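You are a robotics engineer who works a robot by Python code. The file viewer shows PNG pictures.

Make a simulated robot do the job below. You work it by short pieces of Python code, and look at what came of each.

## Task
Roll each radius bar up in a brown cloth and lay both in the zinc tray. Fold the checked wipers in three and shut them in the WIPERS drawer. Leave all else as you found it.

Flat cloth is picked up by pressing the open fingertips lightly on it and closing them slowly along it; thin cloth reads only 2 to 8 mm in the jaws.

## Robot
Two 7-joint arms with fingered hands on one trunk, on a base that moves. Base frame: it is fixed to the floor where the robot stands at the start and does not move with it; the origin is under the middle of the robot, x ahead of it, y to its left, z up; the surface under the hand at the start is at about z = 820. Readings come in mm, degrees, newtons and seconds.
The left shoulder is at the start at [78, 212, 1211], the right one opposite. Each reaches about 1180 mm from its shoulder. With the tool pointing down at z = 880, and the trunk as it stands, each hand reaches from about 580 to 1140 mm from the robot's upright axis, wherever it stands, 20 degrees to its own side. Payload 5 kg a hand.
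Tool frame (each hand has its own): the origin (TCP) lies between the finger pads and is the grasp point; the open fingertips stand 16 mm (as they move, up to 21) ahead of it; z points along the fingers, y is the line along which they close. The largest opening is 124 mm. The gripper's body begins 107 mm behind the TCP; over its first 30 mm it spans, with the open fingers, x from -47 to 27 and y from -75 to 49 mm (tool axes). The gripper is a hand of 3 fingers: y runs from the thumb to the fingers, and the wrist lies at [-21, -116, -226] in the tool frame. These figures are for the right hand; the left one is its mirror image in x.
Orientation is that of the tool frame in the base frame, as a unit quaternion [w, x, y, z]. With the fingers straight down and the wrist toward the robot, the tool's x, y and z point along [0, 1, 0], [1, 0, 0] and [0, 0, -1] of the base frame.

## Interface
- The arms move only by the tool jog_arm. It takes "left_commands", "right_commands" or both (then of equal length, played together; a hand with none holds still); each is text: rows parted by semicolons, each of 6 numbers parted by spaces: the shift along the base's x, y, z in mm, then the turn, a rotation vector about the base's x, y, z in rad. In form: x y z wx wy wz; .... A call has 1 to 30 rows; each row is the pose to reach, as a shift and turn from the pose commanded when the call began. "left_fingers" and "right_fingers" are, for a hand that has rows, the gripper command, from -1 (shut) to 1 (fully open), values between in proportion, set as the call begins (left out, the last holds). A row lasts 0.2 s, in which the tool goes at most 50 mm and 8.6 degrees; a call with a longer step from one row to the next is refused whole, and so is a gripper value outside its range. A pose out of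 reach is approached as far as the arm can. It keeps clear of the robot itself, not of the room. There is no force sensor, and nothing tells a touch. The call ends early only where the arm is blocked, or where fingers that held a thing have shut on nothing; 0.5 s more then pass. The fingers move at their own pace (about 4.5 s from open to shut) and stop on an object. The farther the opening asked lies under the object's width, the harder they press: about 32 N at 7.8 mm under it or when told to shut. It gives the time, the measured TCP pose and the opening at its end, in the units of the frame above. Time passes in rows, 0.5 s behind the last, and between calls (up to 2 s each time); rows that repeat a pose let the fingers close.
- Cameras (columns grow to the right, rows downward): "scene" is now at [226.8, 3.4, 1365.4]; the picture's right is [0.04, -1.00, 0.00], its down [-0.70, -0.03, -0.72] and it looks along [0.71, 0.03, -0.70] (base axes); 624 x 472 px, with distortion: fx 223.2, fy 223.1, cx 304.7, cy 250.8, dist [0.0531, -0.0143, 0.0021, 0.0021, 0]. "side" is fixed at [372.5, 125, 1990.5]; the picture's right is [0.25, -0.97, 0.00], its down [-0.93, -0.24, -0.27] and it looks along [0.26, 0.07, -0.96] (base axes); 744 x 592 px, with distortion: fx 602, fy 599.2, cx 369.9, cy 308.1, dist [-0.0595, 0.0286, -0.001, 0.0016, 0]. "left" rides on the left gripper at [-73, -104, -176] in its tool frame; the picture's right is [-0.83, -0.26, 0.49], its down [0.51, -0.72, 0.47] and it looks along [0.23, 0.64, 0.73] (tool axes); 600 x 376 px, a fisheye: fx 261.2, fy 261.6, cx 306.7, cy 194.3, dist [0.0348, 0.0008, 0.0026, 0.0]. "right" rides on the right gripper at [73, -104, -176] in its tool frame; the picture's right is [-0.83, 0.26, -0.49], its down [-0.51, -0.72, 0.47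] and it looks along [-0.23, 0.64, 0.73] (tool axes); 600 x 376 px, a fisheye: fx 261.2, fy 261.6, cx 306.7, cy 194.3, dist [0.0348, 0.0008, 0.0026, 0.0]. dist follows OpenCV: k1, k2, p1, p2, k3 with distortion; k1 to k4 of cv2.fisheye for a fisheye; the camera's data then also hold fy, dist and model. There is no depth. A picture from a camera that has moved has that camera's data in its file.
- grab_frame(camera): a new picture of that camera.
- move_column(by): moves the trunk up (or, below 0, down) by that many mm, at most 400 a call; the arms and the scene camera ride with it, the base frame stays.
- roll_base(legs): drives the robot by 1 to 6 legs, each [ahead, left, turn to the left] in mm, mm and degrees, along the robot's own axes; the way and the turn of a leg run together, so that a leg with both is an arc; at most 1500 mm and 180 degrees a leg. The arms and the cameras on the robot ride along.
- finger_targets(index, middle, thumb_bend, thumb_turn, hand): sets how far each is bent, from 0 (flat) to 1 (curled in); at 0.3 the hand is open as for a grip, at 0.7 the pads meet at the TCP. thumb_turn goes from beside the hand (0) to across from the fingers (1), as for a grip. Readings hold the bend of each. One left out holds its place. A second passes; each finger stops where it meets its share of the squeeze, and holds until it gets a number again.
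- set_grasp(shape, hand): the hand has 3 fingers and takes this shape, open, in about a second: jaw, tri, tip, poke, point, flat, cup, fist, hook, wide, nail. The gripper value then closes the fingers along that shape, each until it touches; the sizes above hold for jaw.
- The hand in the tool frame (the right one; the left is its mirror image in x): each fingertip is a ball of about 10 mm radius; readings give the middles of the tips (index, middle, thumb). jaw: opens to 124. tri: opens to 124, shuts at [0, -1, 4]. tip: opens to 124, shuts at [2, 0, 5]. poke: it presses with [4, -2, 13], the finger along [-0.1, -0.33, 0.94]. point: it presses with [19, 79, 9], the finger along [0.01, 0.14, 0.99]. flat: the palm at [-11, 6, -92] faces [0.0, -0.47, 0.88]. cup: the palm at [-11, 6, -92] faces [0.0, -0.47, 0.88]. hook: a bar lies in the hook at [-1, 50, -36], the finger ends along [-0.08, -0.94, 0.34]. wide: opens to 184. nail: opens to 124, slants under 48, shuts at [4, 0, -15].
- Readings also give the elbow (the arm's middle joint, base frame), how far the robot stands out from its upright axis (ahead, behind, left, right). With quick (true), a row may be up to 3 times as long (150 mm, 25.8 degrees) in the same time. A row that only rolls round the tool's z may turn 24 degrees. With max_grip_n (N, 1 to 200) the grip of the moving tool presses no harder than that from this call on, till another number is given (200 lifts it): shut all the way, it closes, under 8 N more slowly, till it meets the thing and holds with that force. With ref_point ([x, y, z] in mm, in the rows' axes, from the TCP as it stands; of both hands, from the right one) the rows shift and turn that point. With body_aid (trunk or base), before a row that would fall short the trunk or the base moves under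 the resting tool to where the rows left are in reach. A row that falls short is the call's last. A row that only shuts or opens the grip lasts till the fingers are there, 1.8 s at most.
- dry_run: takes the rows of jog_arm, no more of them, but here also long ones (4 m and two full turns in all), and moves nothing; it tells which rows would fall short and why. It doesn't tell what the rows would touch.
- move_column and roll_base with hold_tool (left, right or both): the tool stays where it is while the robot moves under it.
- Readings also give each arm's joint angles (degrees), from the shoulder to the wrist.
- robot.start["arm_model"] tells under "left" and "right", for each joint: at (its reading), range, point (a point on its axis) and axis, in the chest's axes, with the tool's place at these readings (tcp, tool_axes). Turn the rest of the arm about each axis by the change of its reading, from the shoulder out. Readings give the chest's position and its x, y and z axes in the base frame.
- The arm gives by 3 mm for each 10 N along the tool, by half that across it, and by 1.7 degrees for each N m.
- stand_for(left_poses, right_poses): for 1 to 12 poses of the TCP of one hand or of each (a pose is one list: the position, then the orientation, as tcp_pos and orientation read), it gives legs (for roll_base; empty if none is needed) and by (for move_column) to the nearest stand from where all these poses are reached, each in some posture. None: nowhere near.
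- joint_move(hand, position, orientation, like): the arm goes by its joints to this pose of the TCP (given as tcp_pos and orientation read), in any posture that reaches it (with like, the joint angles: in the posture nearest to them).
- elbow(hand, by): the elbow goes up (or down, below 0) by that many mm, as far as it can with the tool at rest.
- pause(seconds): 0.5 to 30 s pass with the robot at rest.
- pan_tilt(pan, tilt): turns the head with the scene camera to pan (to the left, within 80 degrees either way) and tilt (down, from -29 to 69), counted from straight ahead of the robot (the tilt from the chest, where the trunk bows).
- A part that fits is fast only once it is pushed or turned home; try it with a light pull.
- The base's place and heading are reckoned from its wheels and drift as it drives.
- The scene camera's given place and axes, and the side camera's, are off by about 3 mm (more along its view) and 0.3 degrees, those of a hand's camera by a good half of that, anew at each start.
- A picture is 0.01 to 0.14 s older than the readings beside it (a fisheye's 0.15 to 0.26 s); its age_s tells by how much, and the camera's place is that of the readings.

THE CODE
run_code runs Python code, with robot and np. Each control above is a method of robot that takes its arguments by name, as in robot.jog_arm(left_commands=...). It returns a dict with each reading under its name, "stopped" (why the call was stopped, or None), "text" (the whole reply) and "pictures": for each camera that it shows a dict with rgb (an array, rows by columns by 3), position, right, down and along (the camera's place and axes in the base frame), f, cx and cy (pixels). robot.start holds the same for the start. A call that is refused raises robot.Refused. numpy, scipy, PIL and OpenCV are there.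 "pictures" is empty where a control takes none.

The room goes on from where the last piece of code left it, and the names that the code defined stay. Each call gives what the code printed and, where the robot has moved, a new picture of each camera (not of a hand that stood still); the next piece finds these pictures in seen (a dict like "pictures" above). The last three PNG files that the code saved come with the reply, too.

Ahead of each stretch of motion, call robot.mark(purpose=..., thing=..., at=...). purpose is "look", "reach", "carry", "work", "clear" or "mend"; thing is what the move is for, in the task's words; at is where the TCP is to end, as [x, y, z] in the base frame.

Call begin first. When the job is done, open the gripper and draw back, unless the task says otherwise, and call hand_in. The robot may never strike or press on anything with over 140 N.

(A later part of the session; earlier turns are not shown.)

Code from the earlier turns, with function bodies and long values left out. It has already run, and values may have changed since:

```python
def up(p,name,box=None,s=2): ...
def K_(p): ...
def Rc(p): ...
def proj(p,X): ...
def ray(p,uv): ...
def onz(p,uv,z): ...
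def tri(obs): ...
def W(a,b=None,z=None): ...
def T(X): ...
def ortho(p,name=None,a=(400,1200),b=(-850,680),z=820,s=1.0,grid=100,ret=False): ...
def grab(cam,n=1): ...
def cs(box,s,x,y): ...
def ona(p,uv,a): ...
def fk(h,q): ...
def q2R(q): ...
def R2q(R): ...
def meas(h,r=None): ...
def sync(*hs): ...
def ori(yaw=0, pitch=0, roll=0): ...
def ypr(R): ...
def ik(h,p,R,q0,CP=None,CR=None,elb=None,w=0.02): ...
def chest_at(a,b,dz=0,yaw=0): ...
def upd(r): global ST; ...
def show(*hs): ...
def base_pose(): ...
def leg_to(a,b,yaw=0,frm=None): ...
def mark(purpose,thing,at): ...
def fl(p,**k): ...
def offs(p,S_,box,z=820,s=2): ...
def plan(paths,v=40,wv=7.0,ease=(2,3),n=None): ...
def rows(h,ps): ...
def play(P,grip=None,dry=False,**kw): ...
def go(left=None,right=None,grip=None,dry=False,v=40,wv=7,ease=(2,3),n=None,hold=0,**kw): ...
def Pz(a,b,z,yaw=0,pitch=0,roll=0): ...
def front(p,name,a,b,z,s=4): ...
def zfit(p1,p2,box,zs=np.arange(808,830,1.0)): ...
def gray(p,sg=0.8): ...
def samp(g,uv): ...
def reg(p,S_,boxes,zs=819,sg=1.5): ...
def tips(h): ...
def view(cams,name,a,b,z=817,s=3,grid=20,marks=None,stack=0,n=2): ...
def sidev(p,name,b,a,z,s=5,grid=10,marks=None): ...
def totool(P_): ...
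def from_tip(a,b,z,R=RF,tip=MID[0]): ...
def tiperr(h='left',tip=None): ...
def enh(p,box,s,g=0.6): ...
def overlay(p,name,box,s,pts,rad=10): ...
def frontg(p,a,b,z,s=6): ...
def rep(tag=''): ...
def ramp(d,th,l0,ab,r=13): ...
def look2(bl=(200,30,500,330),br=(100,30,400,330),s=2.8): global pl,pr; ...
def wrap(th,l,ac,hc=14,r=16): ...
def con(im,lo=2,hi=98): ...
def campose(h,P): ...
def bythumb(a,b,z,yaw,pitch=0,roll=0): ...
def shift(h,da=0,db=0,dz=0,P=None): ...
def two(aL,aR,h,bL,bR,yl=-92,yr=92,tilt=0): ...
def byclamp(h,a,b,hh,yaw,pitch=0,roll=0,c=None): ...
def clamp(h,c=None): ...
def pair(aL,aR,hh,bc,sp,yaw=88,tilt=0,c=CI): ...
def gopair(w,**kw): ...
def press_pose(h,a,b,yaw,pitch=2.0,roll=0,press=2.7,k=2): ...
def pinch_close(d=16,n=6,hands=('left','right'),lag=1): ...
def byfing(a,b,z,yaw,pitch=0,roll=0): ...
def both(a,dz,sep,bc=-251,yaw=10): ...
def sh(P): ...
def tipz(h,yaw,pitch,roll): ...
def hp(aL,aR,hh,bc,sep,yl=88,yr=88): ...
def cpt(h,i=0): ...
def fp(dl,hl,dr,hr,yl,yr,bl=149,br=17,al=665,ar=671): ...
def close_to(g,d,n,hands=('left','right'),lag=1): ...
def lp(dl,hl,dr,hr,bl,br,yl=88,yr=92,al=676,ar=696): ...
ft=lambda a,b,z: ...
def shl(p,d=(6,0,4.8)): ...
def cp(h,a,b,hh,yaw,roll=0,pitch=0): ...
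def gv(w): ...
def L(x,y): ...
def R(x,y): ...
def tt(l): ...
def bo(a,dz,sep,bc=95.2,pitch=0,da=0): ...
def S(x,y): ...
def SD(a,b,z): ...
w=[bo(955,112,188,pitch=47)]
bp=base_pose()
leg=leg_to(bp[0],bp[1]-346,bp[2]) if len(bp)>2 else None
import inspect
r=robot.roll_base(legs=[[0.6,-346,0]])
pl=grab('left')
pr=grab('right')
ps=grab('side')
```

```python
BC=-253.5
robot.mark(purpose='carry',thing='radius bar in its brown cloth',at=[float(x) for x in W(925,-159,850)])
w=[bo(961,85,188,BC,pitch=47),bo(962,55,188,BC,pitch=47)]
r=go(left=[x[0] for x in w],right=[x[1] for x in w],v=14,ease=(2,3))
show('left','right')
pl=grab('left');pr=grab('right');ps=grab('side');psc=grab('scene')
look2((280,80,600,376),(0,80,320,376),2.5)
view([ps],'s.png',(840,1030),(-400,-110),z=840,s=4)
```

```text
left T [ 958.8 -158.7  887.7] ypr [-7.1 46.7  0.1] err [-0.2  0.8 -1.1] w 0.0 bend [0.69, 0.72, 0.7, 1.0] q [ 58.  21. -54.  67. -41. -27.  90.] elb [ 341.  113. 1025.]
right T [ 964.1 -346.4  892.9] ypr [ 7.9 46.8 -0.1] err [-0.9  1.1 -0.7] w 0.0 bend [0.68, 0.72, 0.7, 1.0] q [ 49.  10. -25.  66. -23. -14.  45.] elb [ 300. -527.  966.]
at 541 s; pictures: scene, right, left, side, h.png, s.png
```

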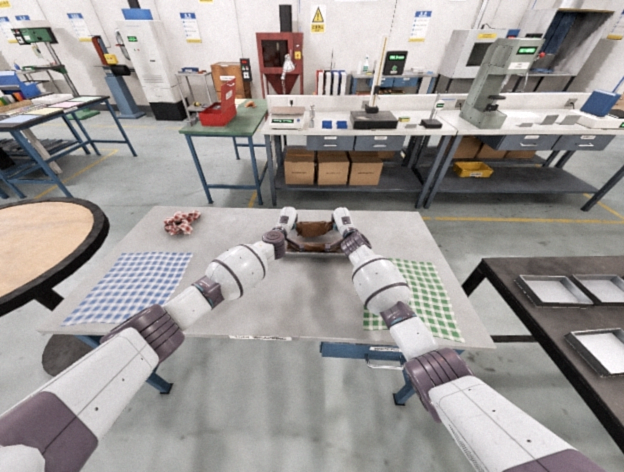

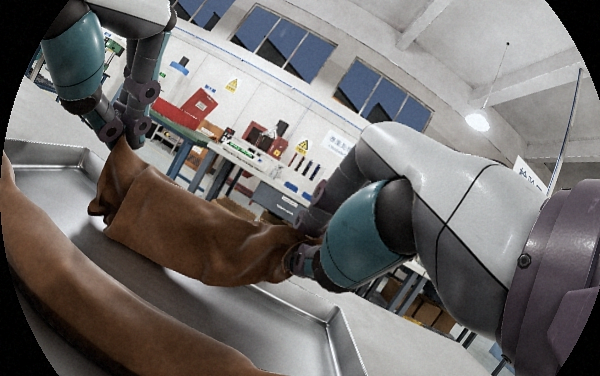

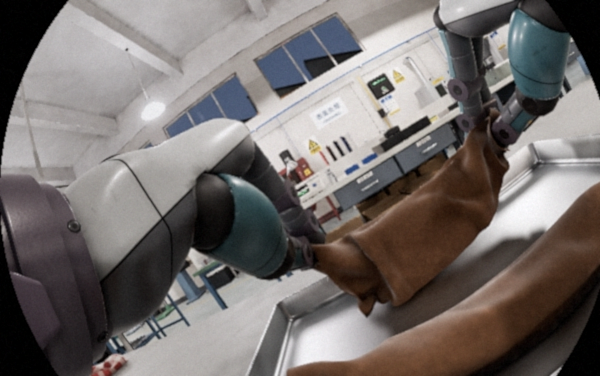

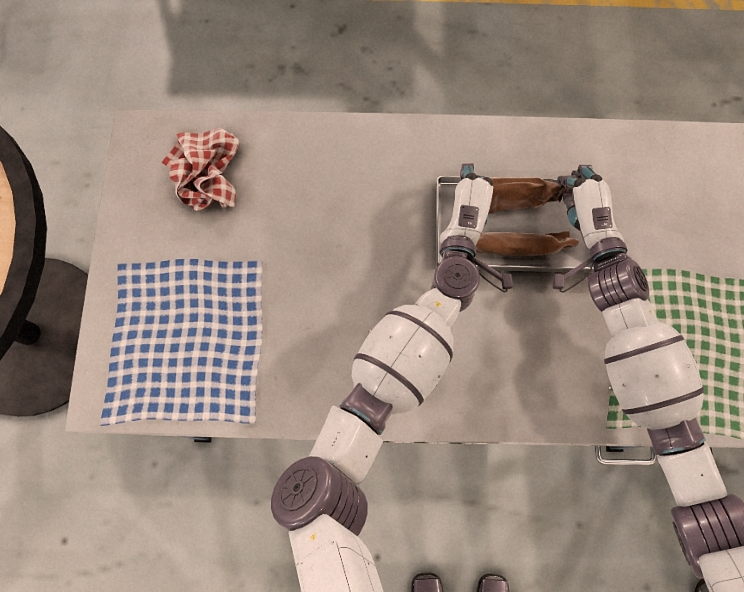

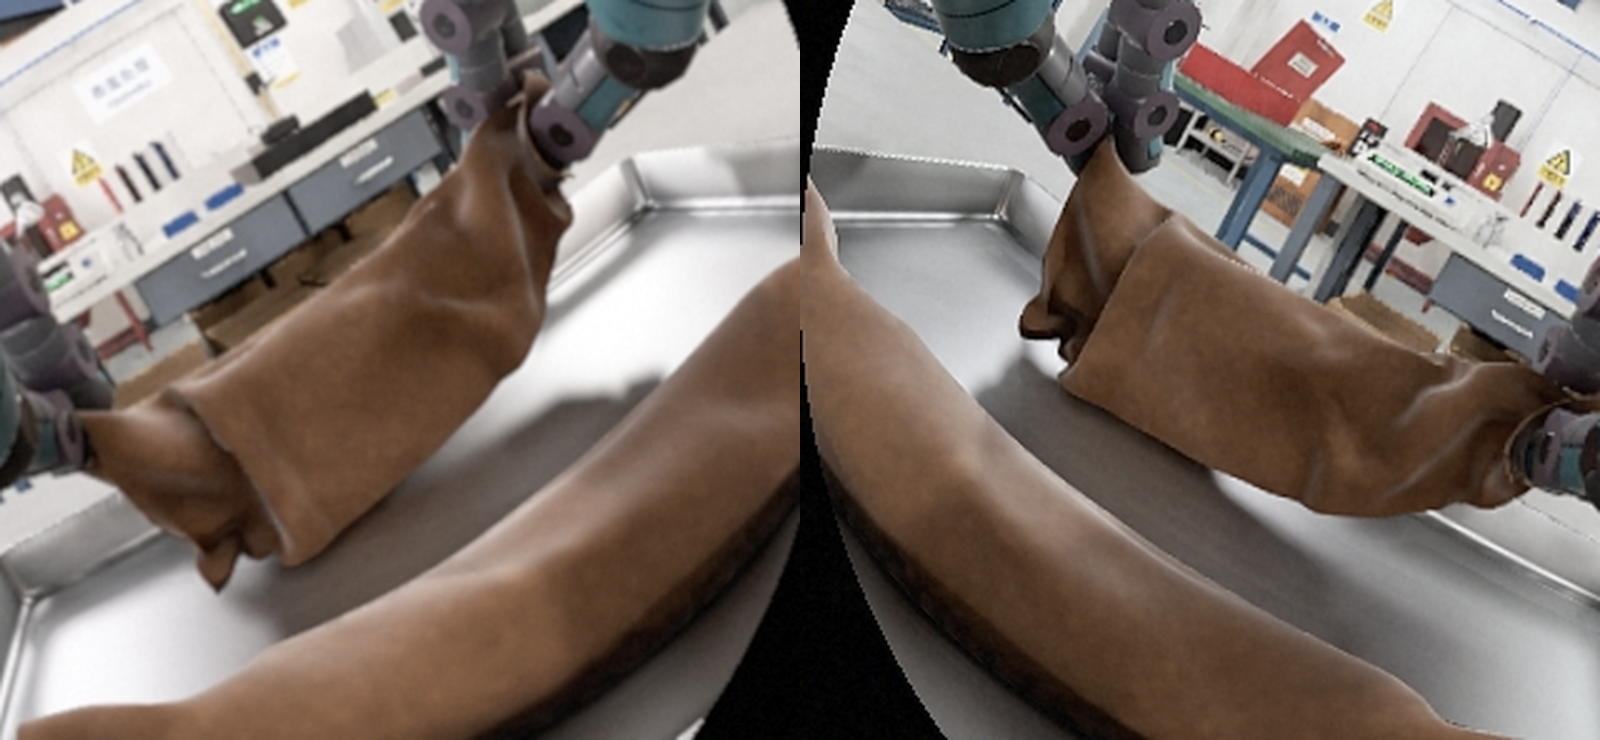

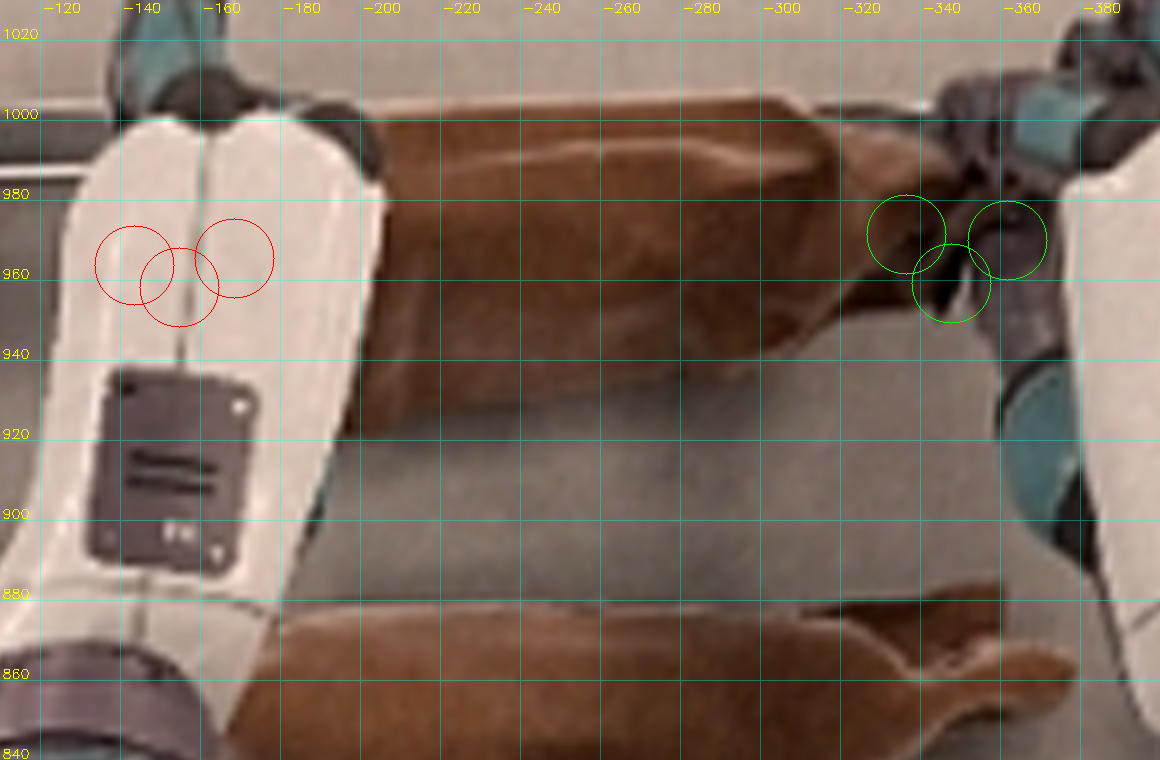

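```python
def bo2(a,dzl,dzr,sep,pitch):
    return bo(a,dzl,sep,BC,pitch)[0], bo(a,dzr,sep,BC,pitch)[1]
w=[bo2(959,51,43,188,48),bo2(945,48,39,188,49)]
r=go(left=[x[0] for x in w],right=[x[1] for x in w],v=6,ease=(1,2))
show('left','right')
pl=grab('left');pr=grab('right');ps=grab('side');psc=grab('scene')
look2((280,80,600,376),(0,80,320,376),2.5)
view([ps],'s.png',(840,1030),(-400,-110),z=840,s=4)
```

```text
left T [ 941.4 -158.3  881.4] ypr [-7.1 48.7 -0.2] err [-0.6  1.2 -0.4] w 0.0 bend [0.7, 0.72, 0.7, 1.0] q [ 55.  22. -52.  69. -48. -26.  93.] elb [ 323.  116. 1008.]
right T [ 947.2 -346.1  877.6] ypr [ 8.  48.7 -0.2] err [-0.8  1.4  0. ] w 0.0 bend [0.68, 0.72, 0.7, 1.0] q [ 45.   8. -21.  68. -28. -11.  45.] elb [ 277. -510.  946.]
at 545 s; pictures: scene, right, left, side, h.png, s.png
```

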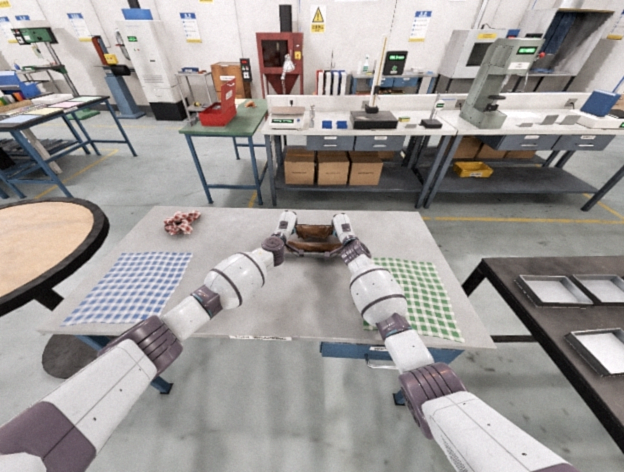

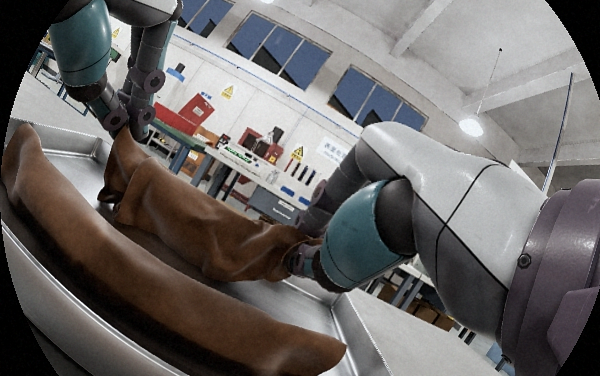

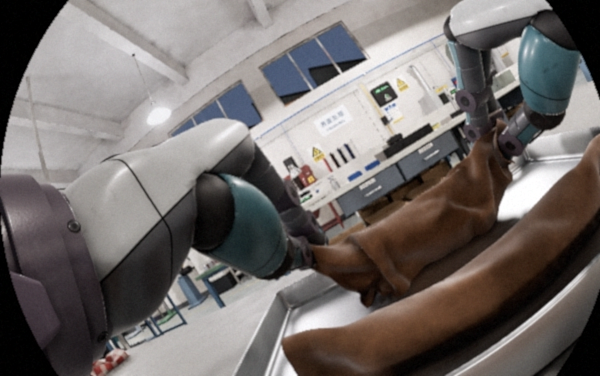

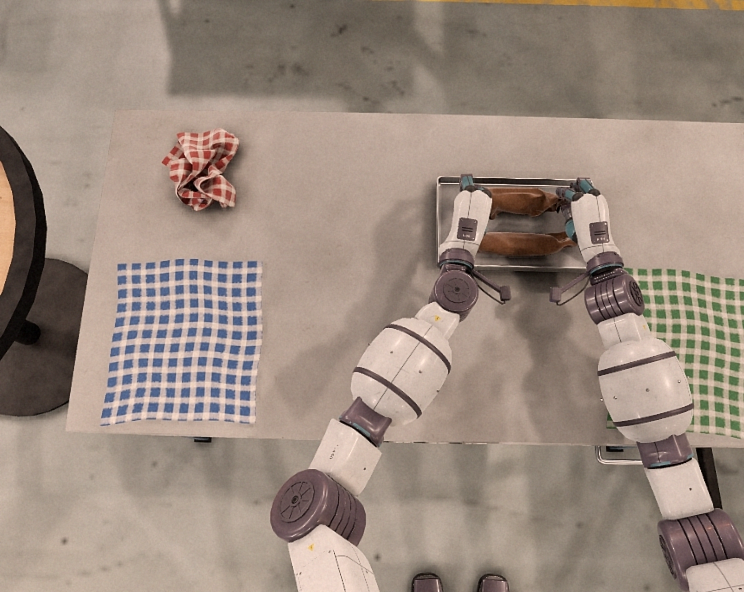

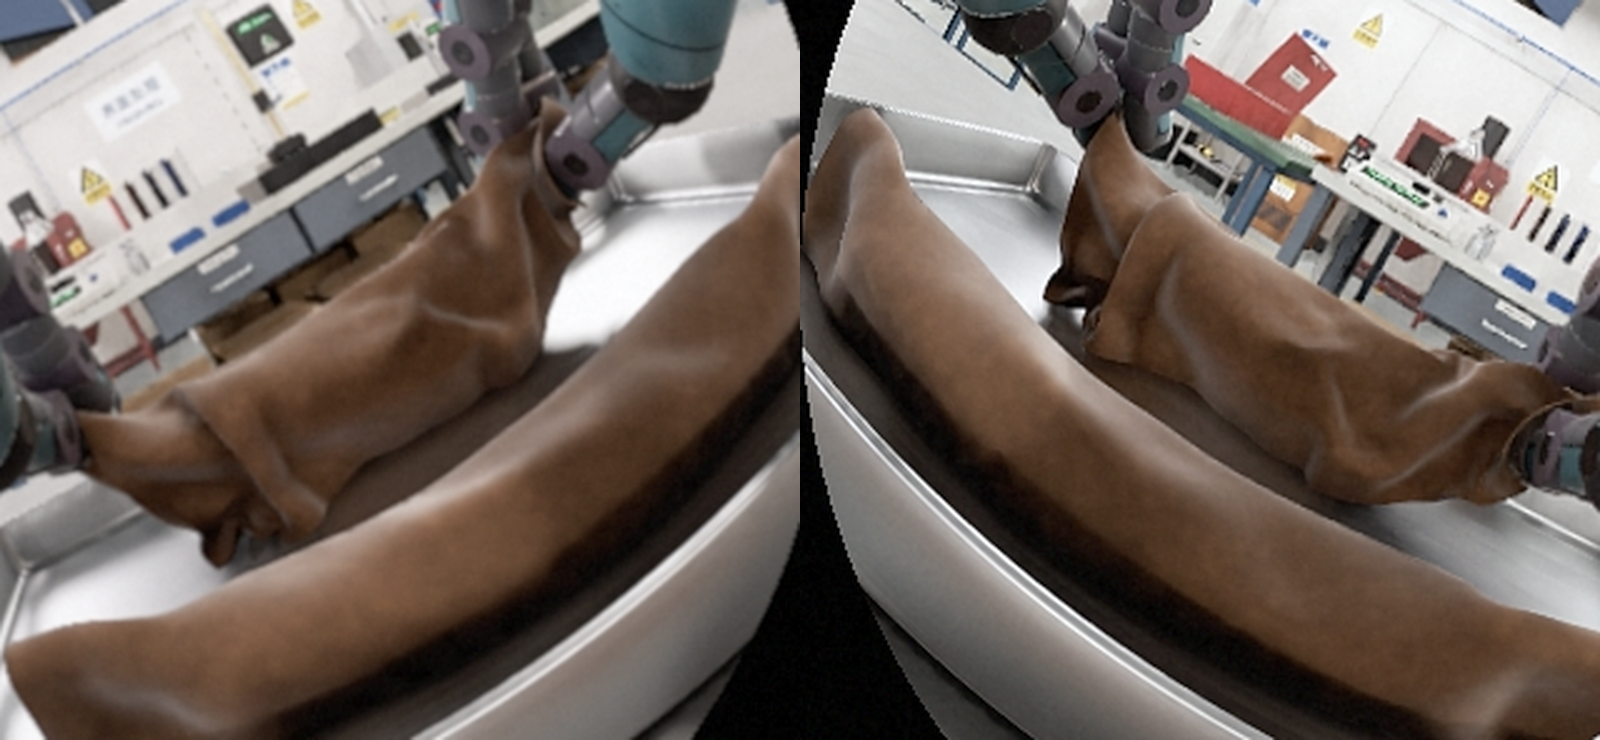

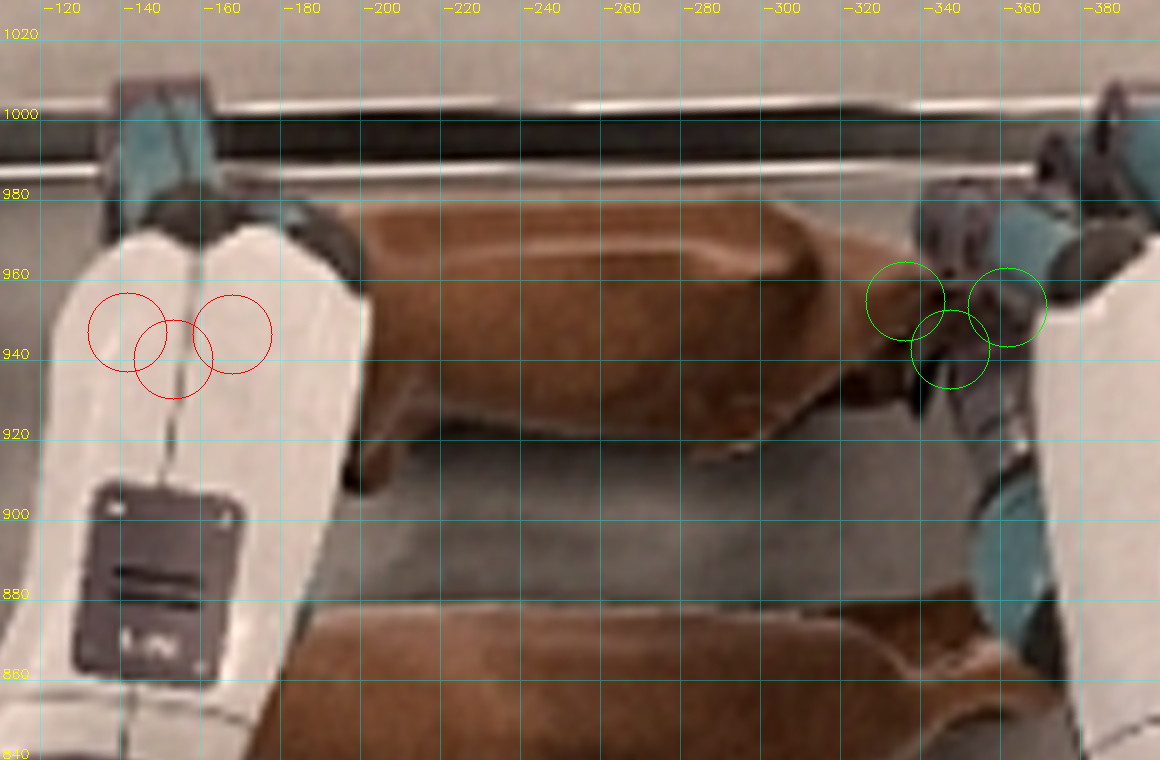

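```python
w=[bo2(930,43,35,188,46),bo2(914,34,28,188,41)]
r=go(left=[x[0] for x in w],right=[x[1] for x in w],v=7,ease=(1,2))
show('left','right')
pl=grab('left');pr=grab('right');ps=grab('side');psc=grab('scene')
look2((280,80,600,376),(0,80,320,376),2.5)
view([ps],'s.png',(820,1010),(-400,-110),z=840,s=4)
```

```text
left T [ 910.6 -158.6  867.2] ypr [-7.  41.  -0.3] err [-0.4  0.9 -0.6] w 0.0 bend [0.69, 0.71, 0.7, 1.0] q [ 57.  26. -58.  76. -28. -33.  81.] elb [ 324.  148. 1026.]
right T [ 916.5 -346.2  866.9] ypr [ 7.7 41.1  0.1] err [-0.5  1.3  0.3] w 0.0 bend [0.68, 0.72, 0.7, 1.0] q [ 45.  15. -31.  74. -17. -23.  45.] elb [ 274. -564.  956.]
at 550 s; pictures: scene, right, left, side, h.png, s.png
```

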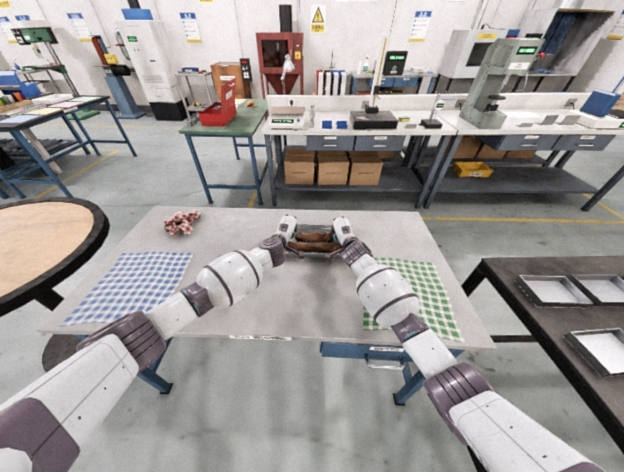

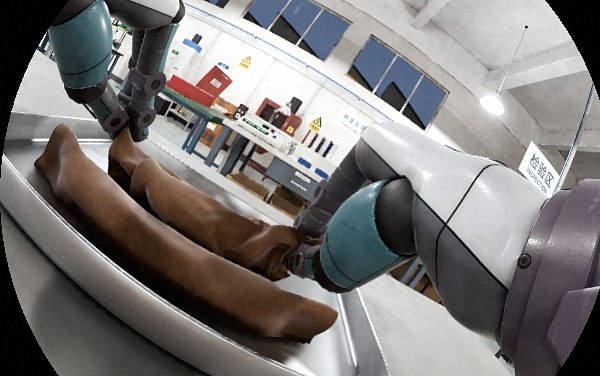

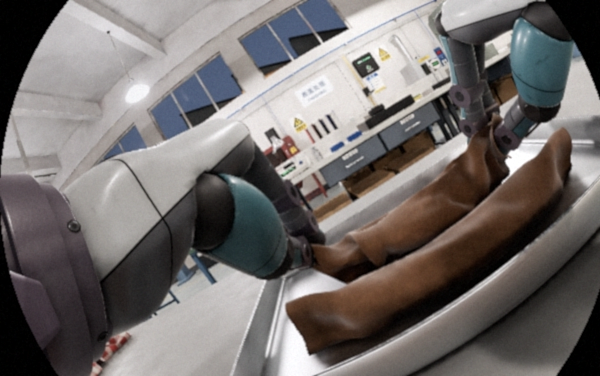

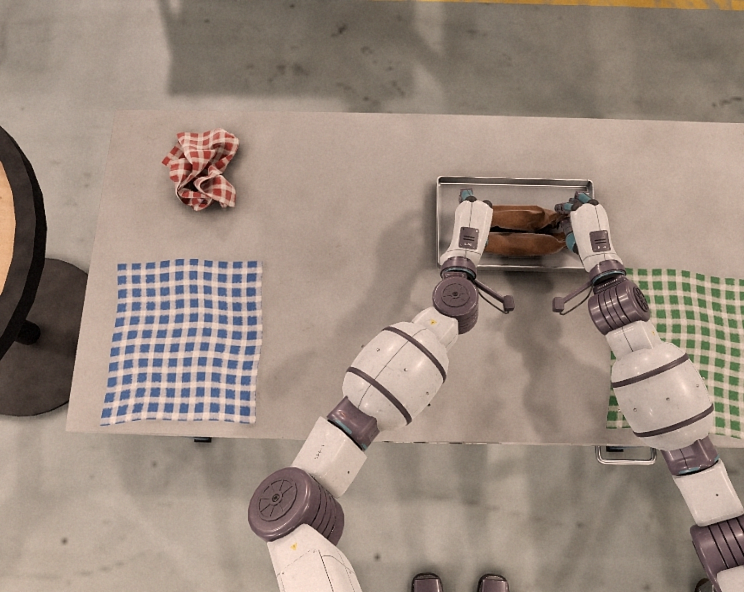

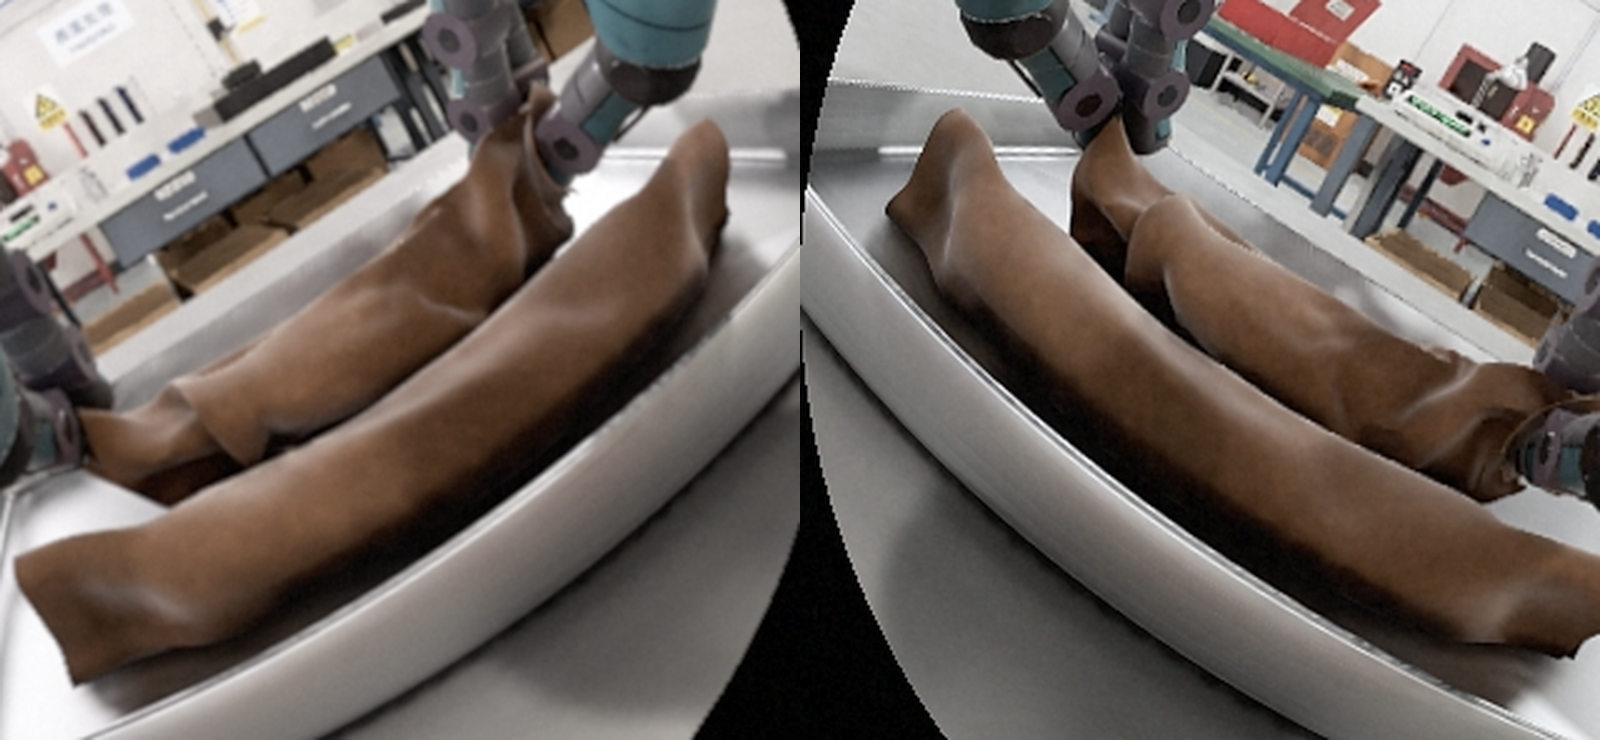

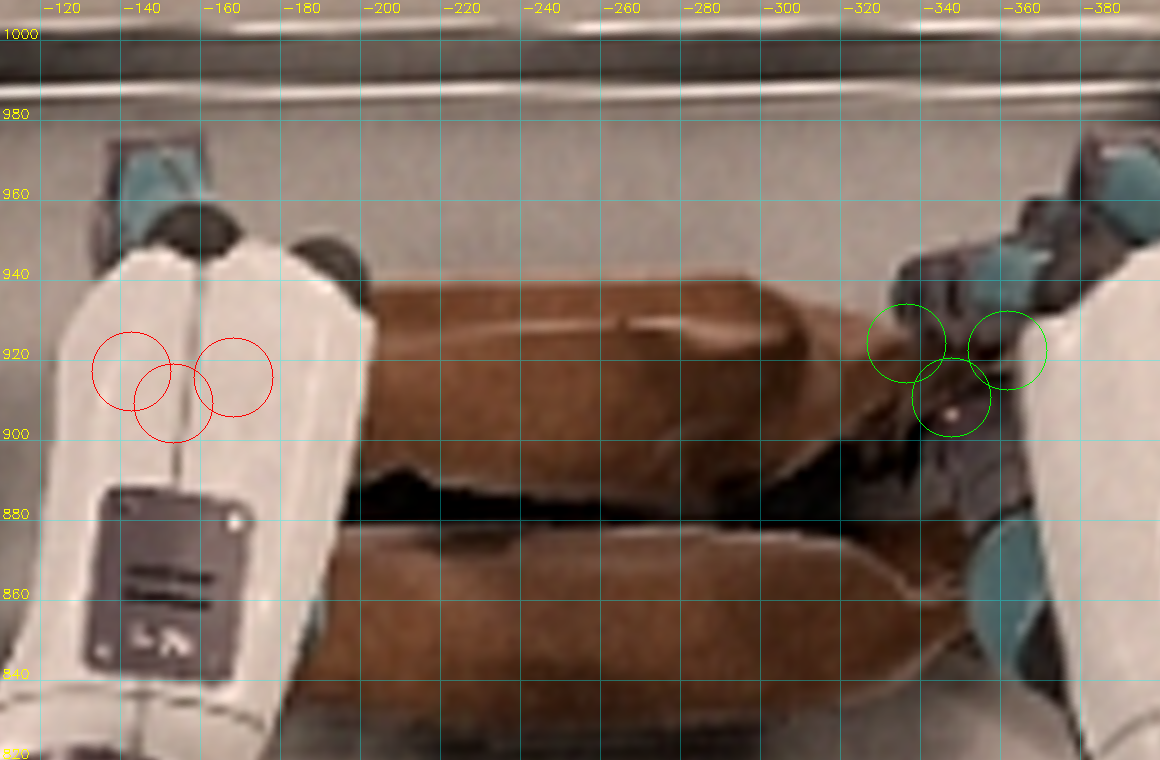

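```python
w=[bo2(910,24,21,189,33),bo2(910,12,11,192,16)]
r=go(left=[x[0] for x in w],right=[x[1] for x in w],v=7,wv=4,ease=(1,2))
show('left','right')
pl=grab('left');pr=grab('right');ps=grab('side');psc=grab('scene')
look2((280,80,600,376),(0,80,320,376),2.5)
view([ps],'s.png',(820,1010),(-400,-110),z=840,s=4)
```

```text
left T [ 905.8 -156.2  845.7] ypr [-6.8 16.   0.1] err [-1.2  1.3 -0.1] w 0.0 bend [0.69, 0.71, 0.7, 1.0] q [ 73.  27. -74.  71.  20. -43.  57.] elb [ 392.  152. 1114.]
right T [ 911.5 -348.6  850. ] ypr [ 8.  15.9 -0.2] err [-1.5  0.9  0.4] w 0.0 bend [0.68, 0.72, 0.7, 1.0] q [ 59.  20. -45.  70.  17. -46.  32.] elb [ 349. -596. 1030.]
at 554 s; pictures: scene, right, left, side, h.png, s.png
```

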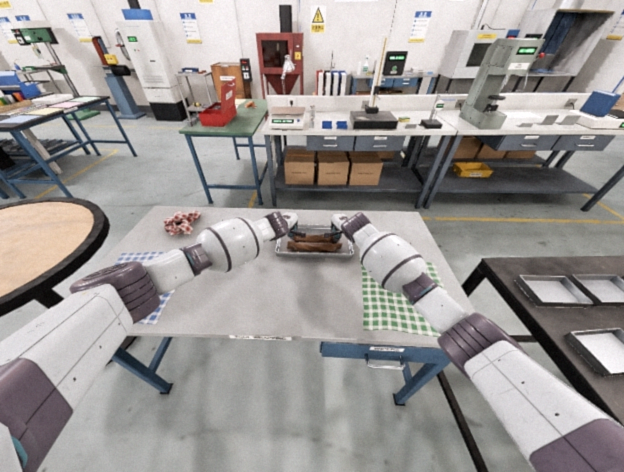

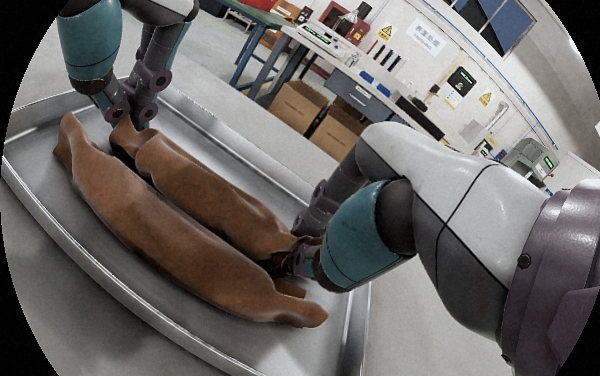

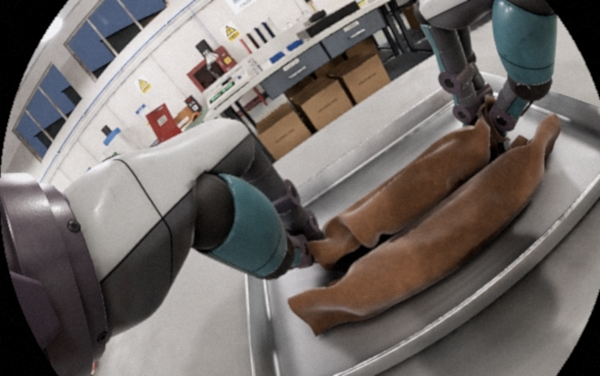

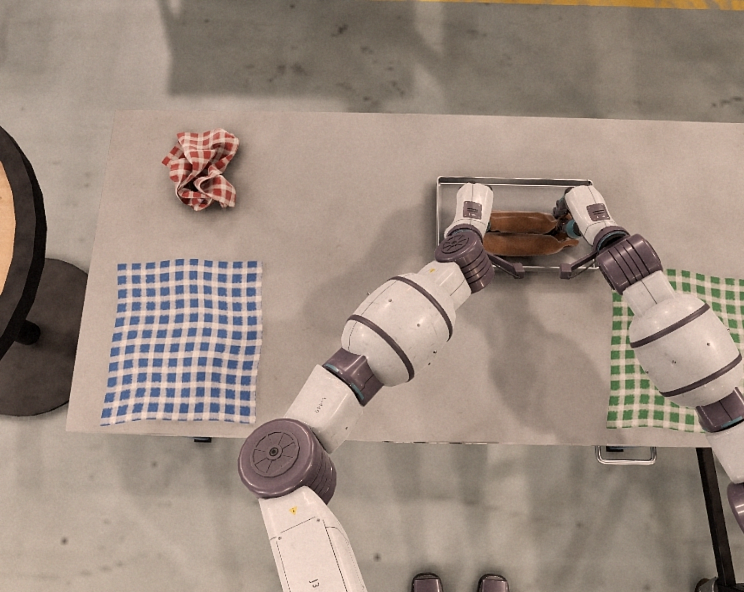

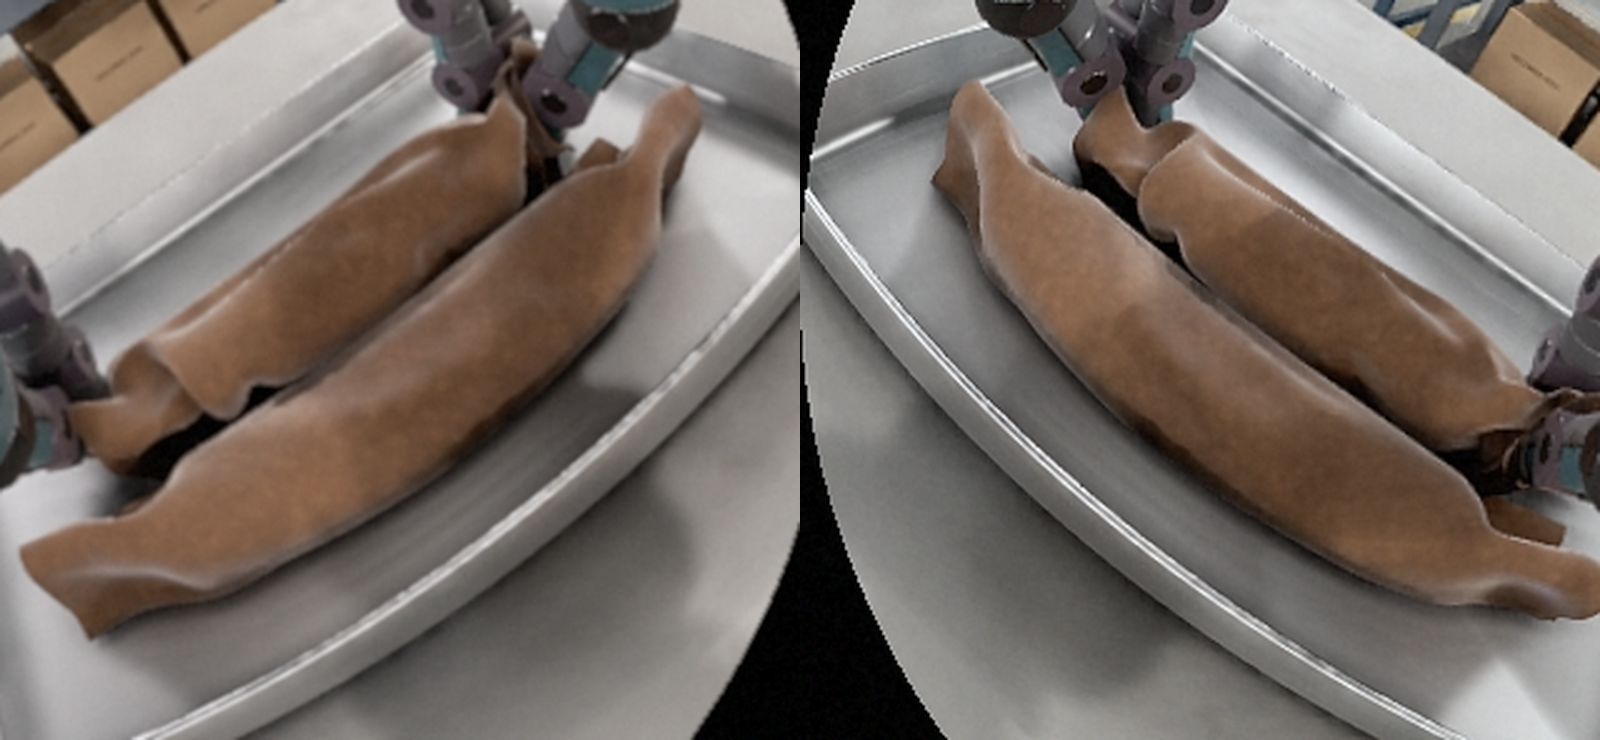

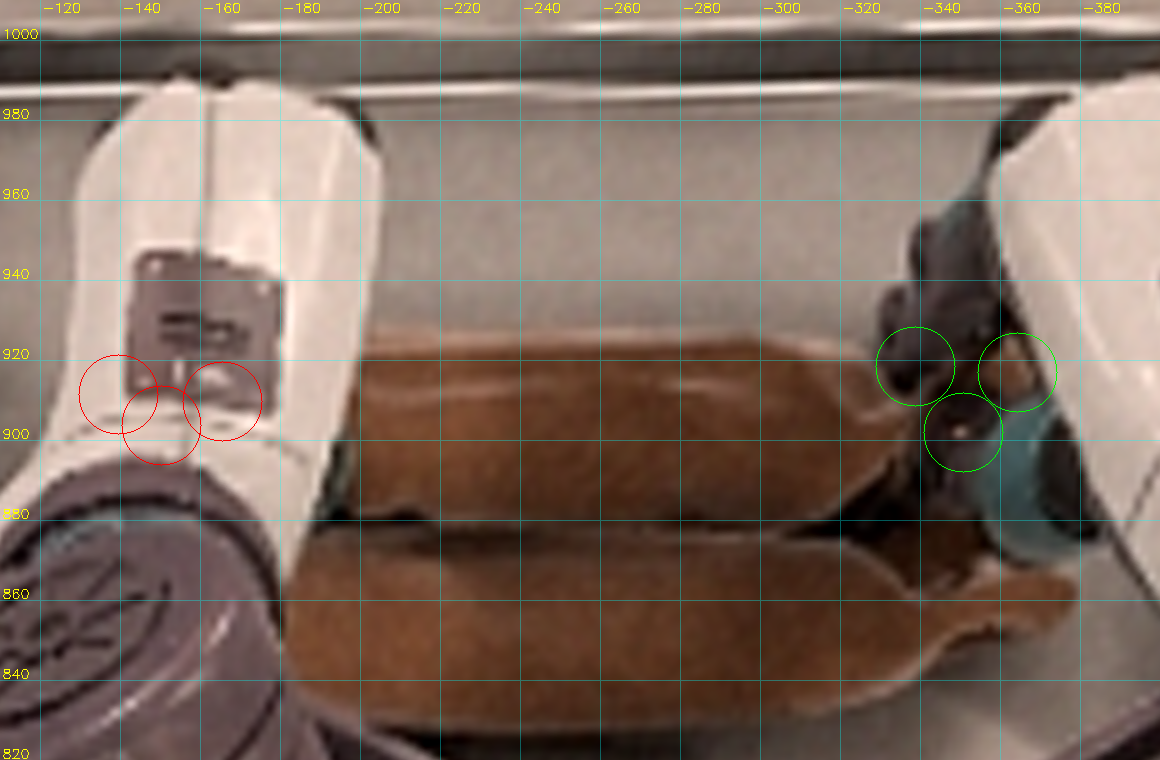

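```python
robot.mark(purpose='clear',thing='radius bar in its brown cloth',at=[float(x) for x in W(900,-135,925)])
w=[bo2(913,11,10,195,10)]
r=go(left=[x[0] for x in w],right=[x[1] for x in w],grip={'left':34,'right':34},n=4,ease=(1,1),hold=2)
w=[bo2(913,30,30,204,8),bo2(900,90,90,240,4)]
r=go(left=[x[0] for x in w],right=[x[1] for x in w],v=22,ease=(3,2))
show('left','right')
pl=grab('left');pr=grab('right');ps=grab('side');psc=grab('scene')
look2((280,80,600,376),(0,80,320,376),2.5)
view([ps],'s.png',(790,1010),(-430,-80),z=840,s=3.6)
```

```text
left T [ 896.6 -132.4  924.5] ypr [-7.   4.3 -0.1] err [-0.4  1.1  0.7] w 35.2 bend [0.59, 0.59, 0.58, 1.0] q [ 81.  29. -74.  73.  42. -54.  44.] elb [ 414.  170. 1176.]
right T [ 902.7 -372.2  928.5] ypr [ 7.8  4.1 -0.3] err [-0.3  1.3 -0.1] w 35.2 bend [0.59, 0.59, 0.58, 1.0] q [ 67.  22. -45.  71.  30. -64.  25.] elb [ 384. -610. 1083.]
at 558 s; pictures: scene, right, left, side, h.png, s.png
```

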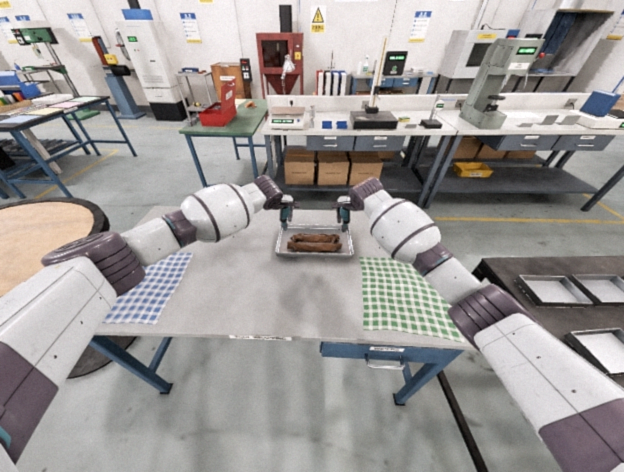

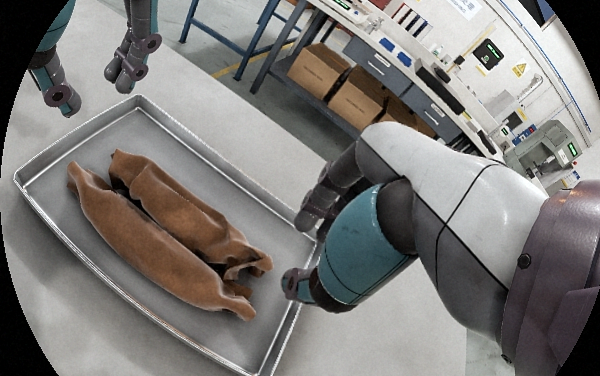

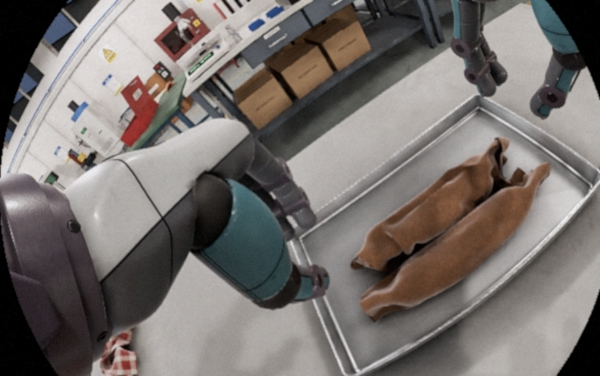

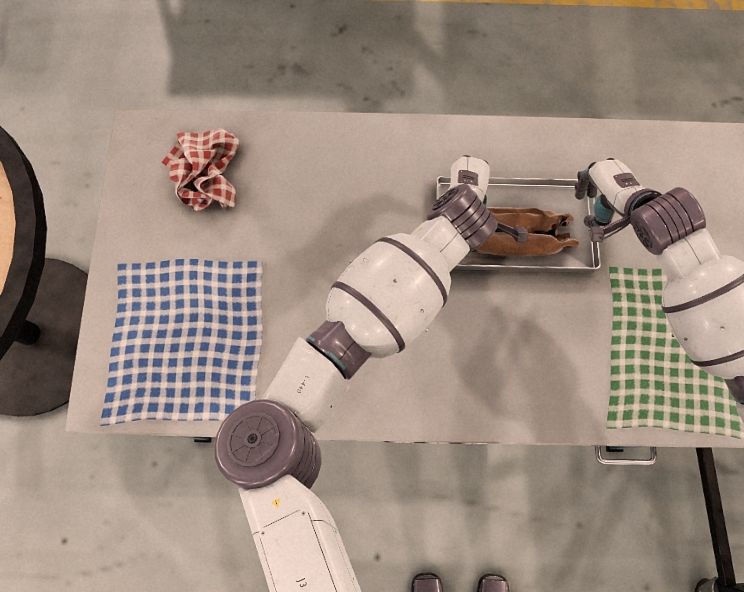

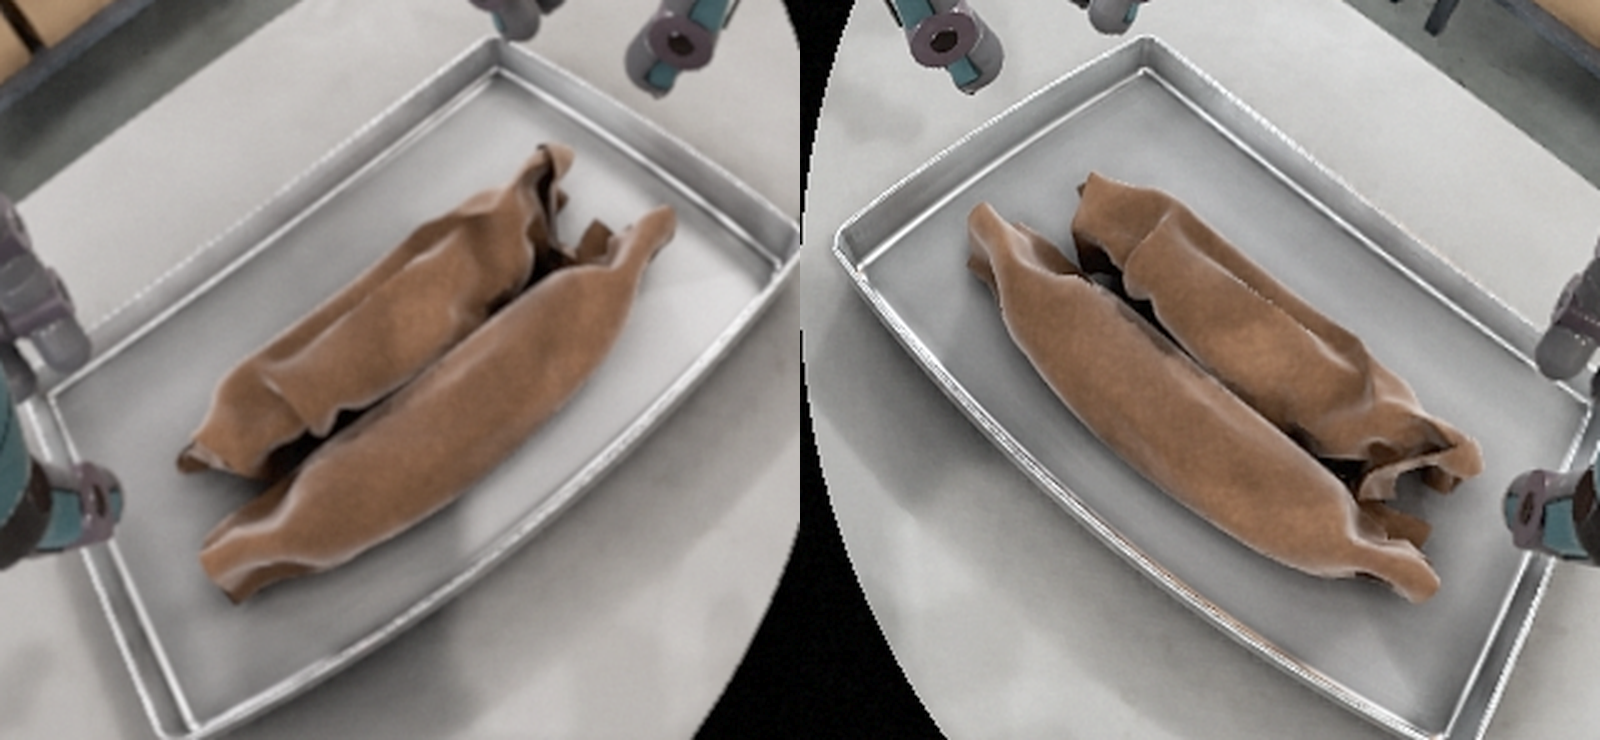

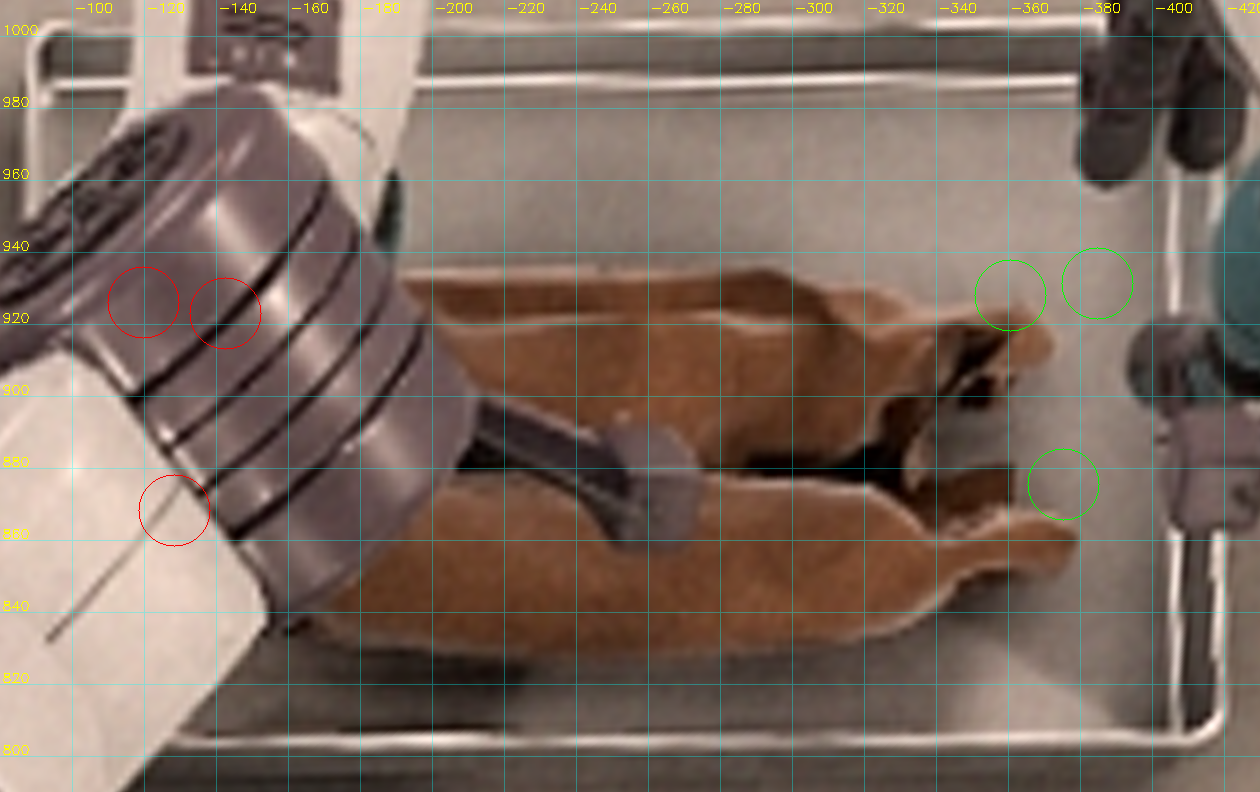

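```python
print(r['text'])
a=up(psc,'c.png',(300,240,520,420),6)
view([psc],'s.png',(430,860),(-820,-360),z=820,s=2.4)
```

```text
time_s: 557.8
left_tcp_pos: [903.4, 72.7, 924.5]
left_orientation: [0.026, 0.669, 0.743, 0.027]
left_gripper_width: 35.2
left_shape: jaw
left_bend: [0.59, 0.59, 0.58, 1.0]
left_fingertips: [[-7.0, 27.1, 5.6], [16.0, 27.2, 5.6], [0.4, -28.8, 2.5]]
left_joint angles: [81.2, 29.4, -74.3, 72.8, 42.2, -54.2, 43.8]
left_elbow: [364.9, 258.8, 1175.9]
right_tcp_pos: [963.3, -159.6, 928.5]
right_orientation: [0.022, 0.568, 0.823, 0.028]
right_gripper_width: 35.2
right_shape: jaw
right_bend: [0.59, 0.59, 0.58, 1.0]
right_fingertips: [[8.1, 26.2, 5.1], [-16.5, 26.5, 3.6], [0.4, -27.8, 2.8]]
right_joint angles: [67.0, 21.6, -44.6, 71.3, 30.0, -63.6, 25.1]
right_elbow: [511.8, -508.0, 1083.0]
left joints allow a turn about the tool's z of: [80.0, -110.0]
right joints allow a turn about the tool's z of: [110.0, -80.0]
trunk travel left (down, up): [-526.0, 37.0]
robot x, y, heading: [31.9, -244.3, 12.4]
stands out: [1000.0, 260.0, 510.0, 460.0]
chest position: [48.8, -240.3, 1348.0]
chest axes: [[0.9414, 0.2147, -0.26], [-0.2224, 0.975, 0.0], [0.2535, 0.0578, 0.9656]]
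head pan, tilt: [2.3, 44.3]
at 558 s; pictures: c.png, s.png
```

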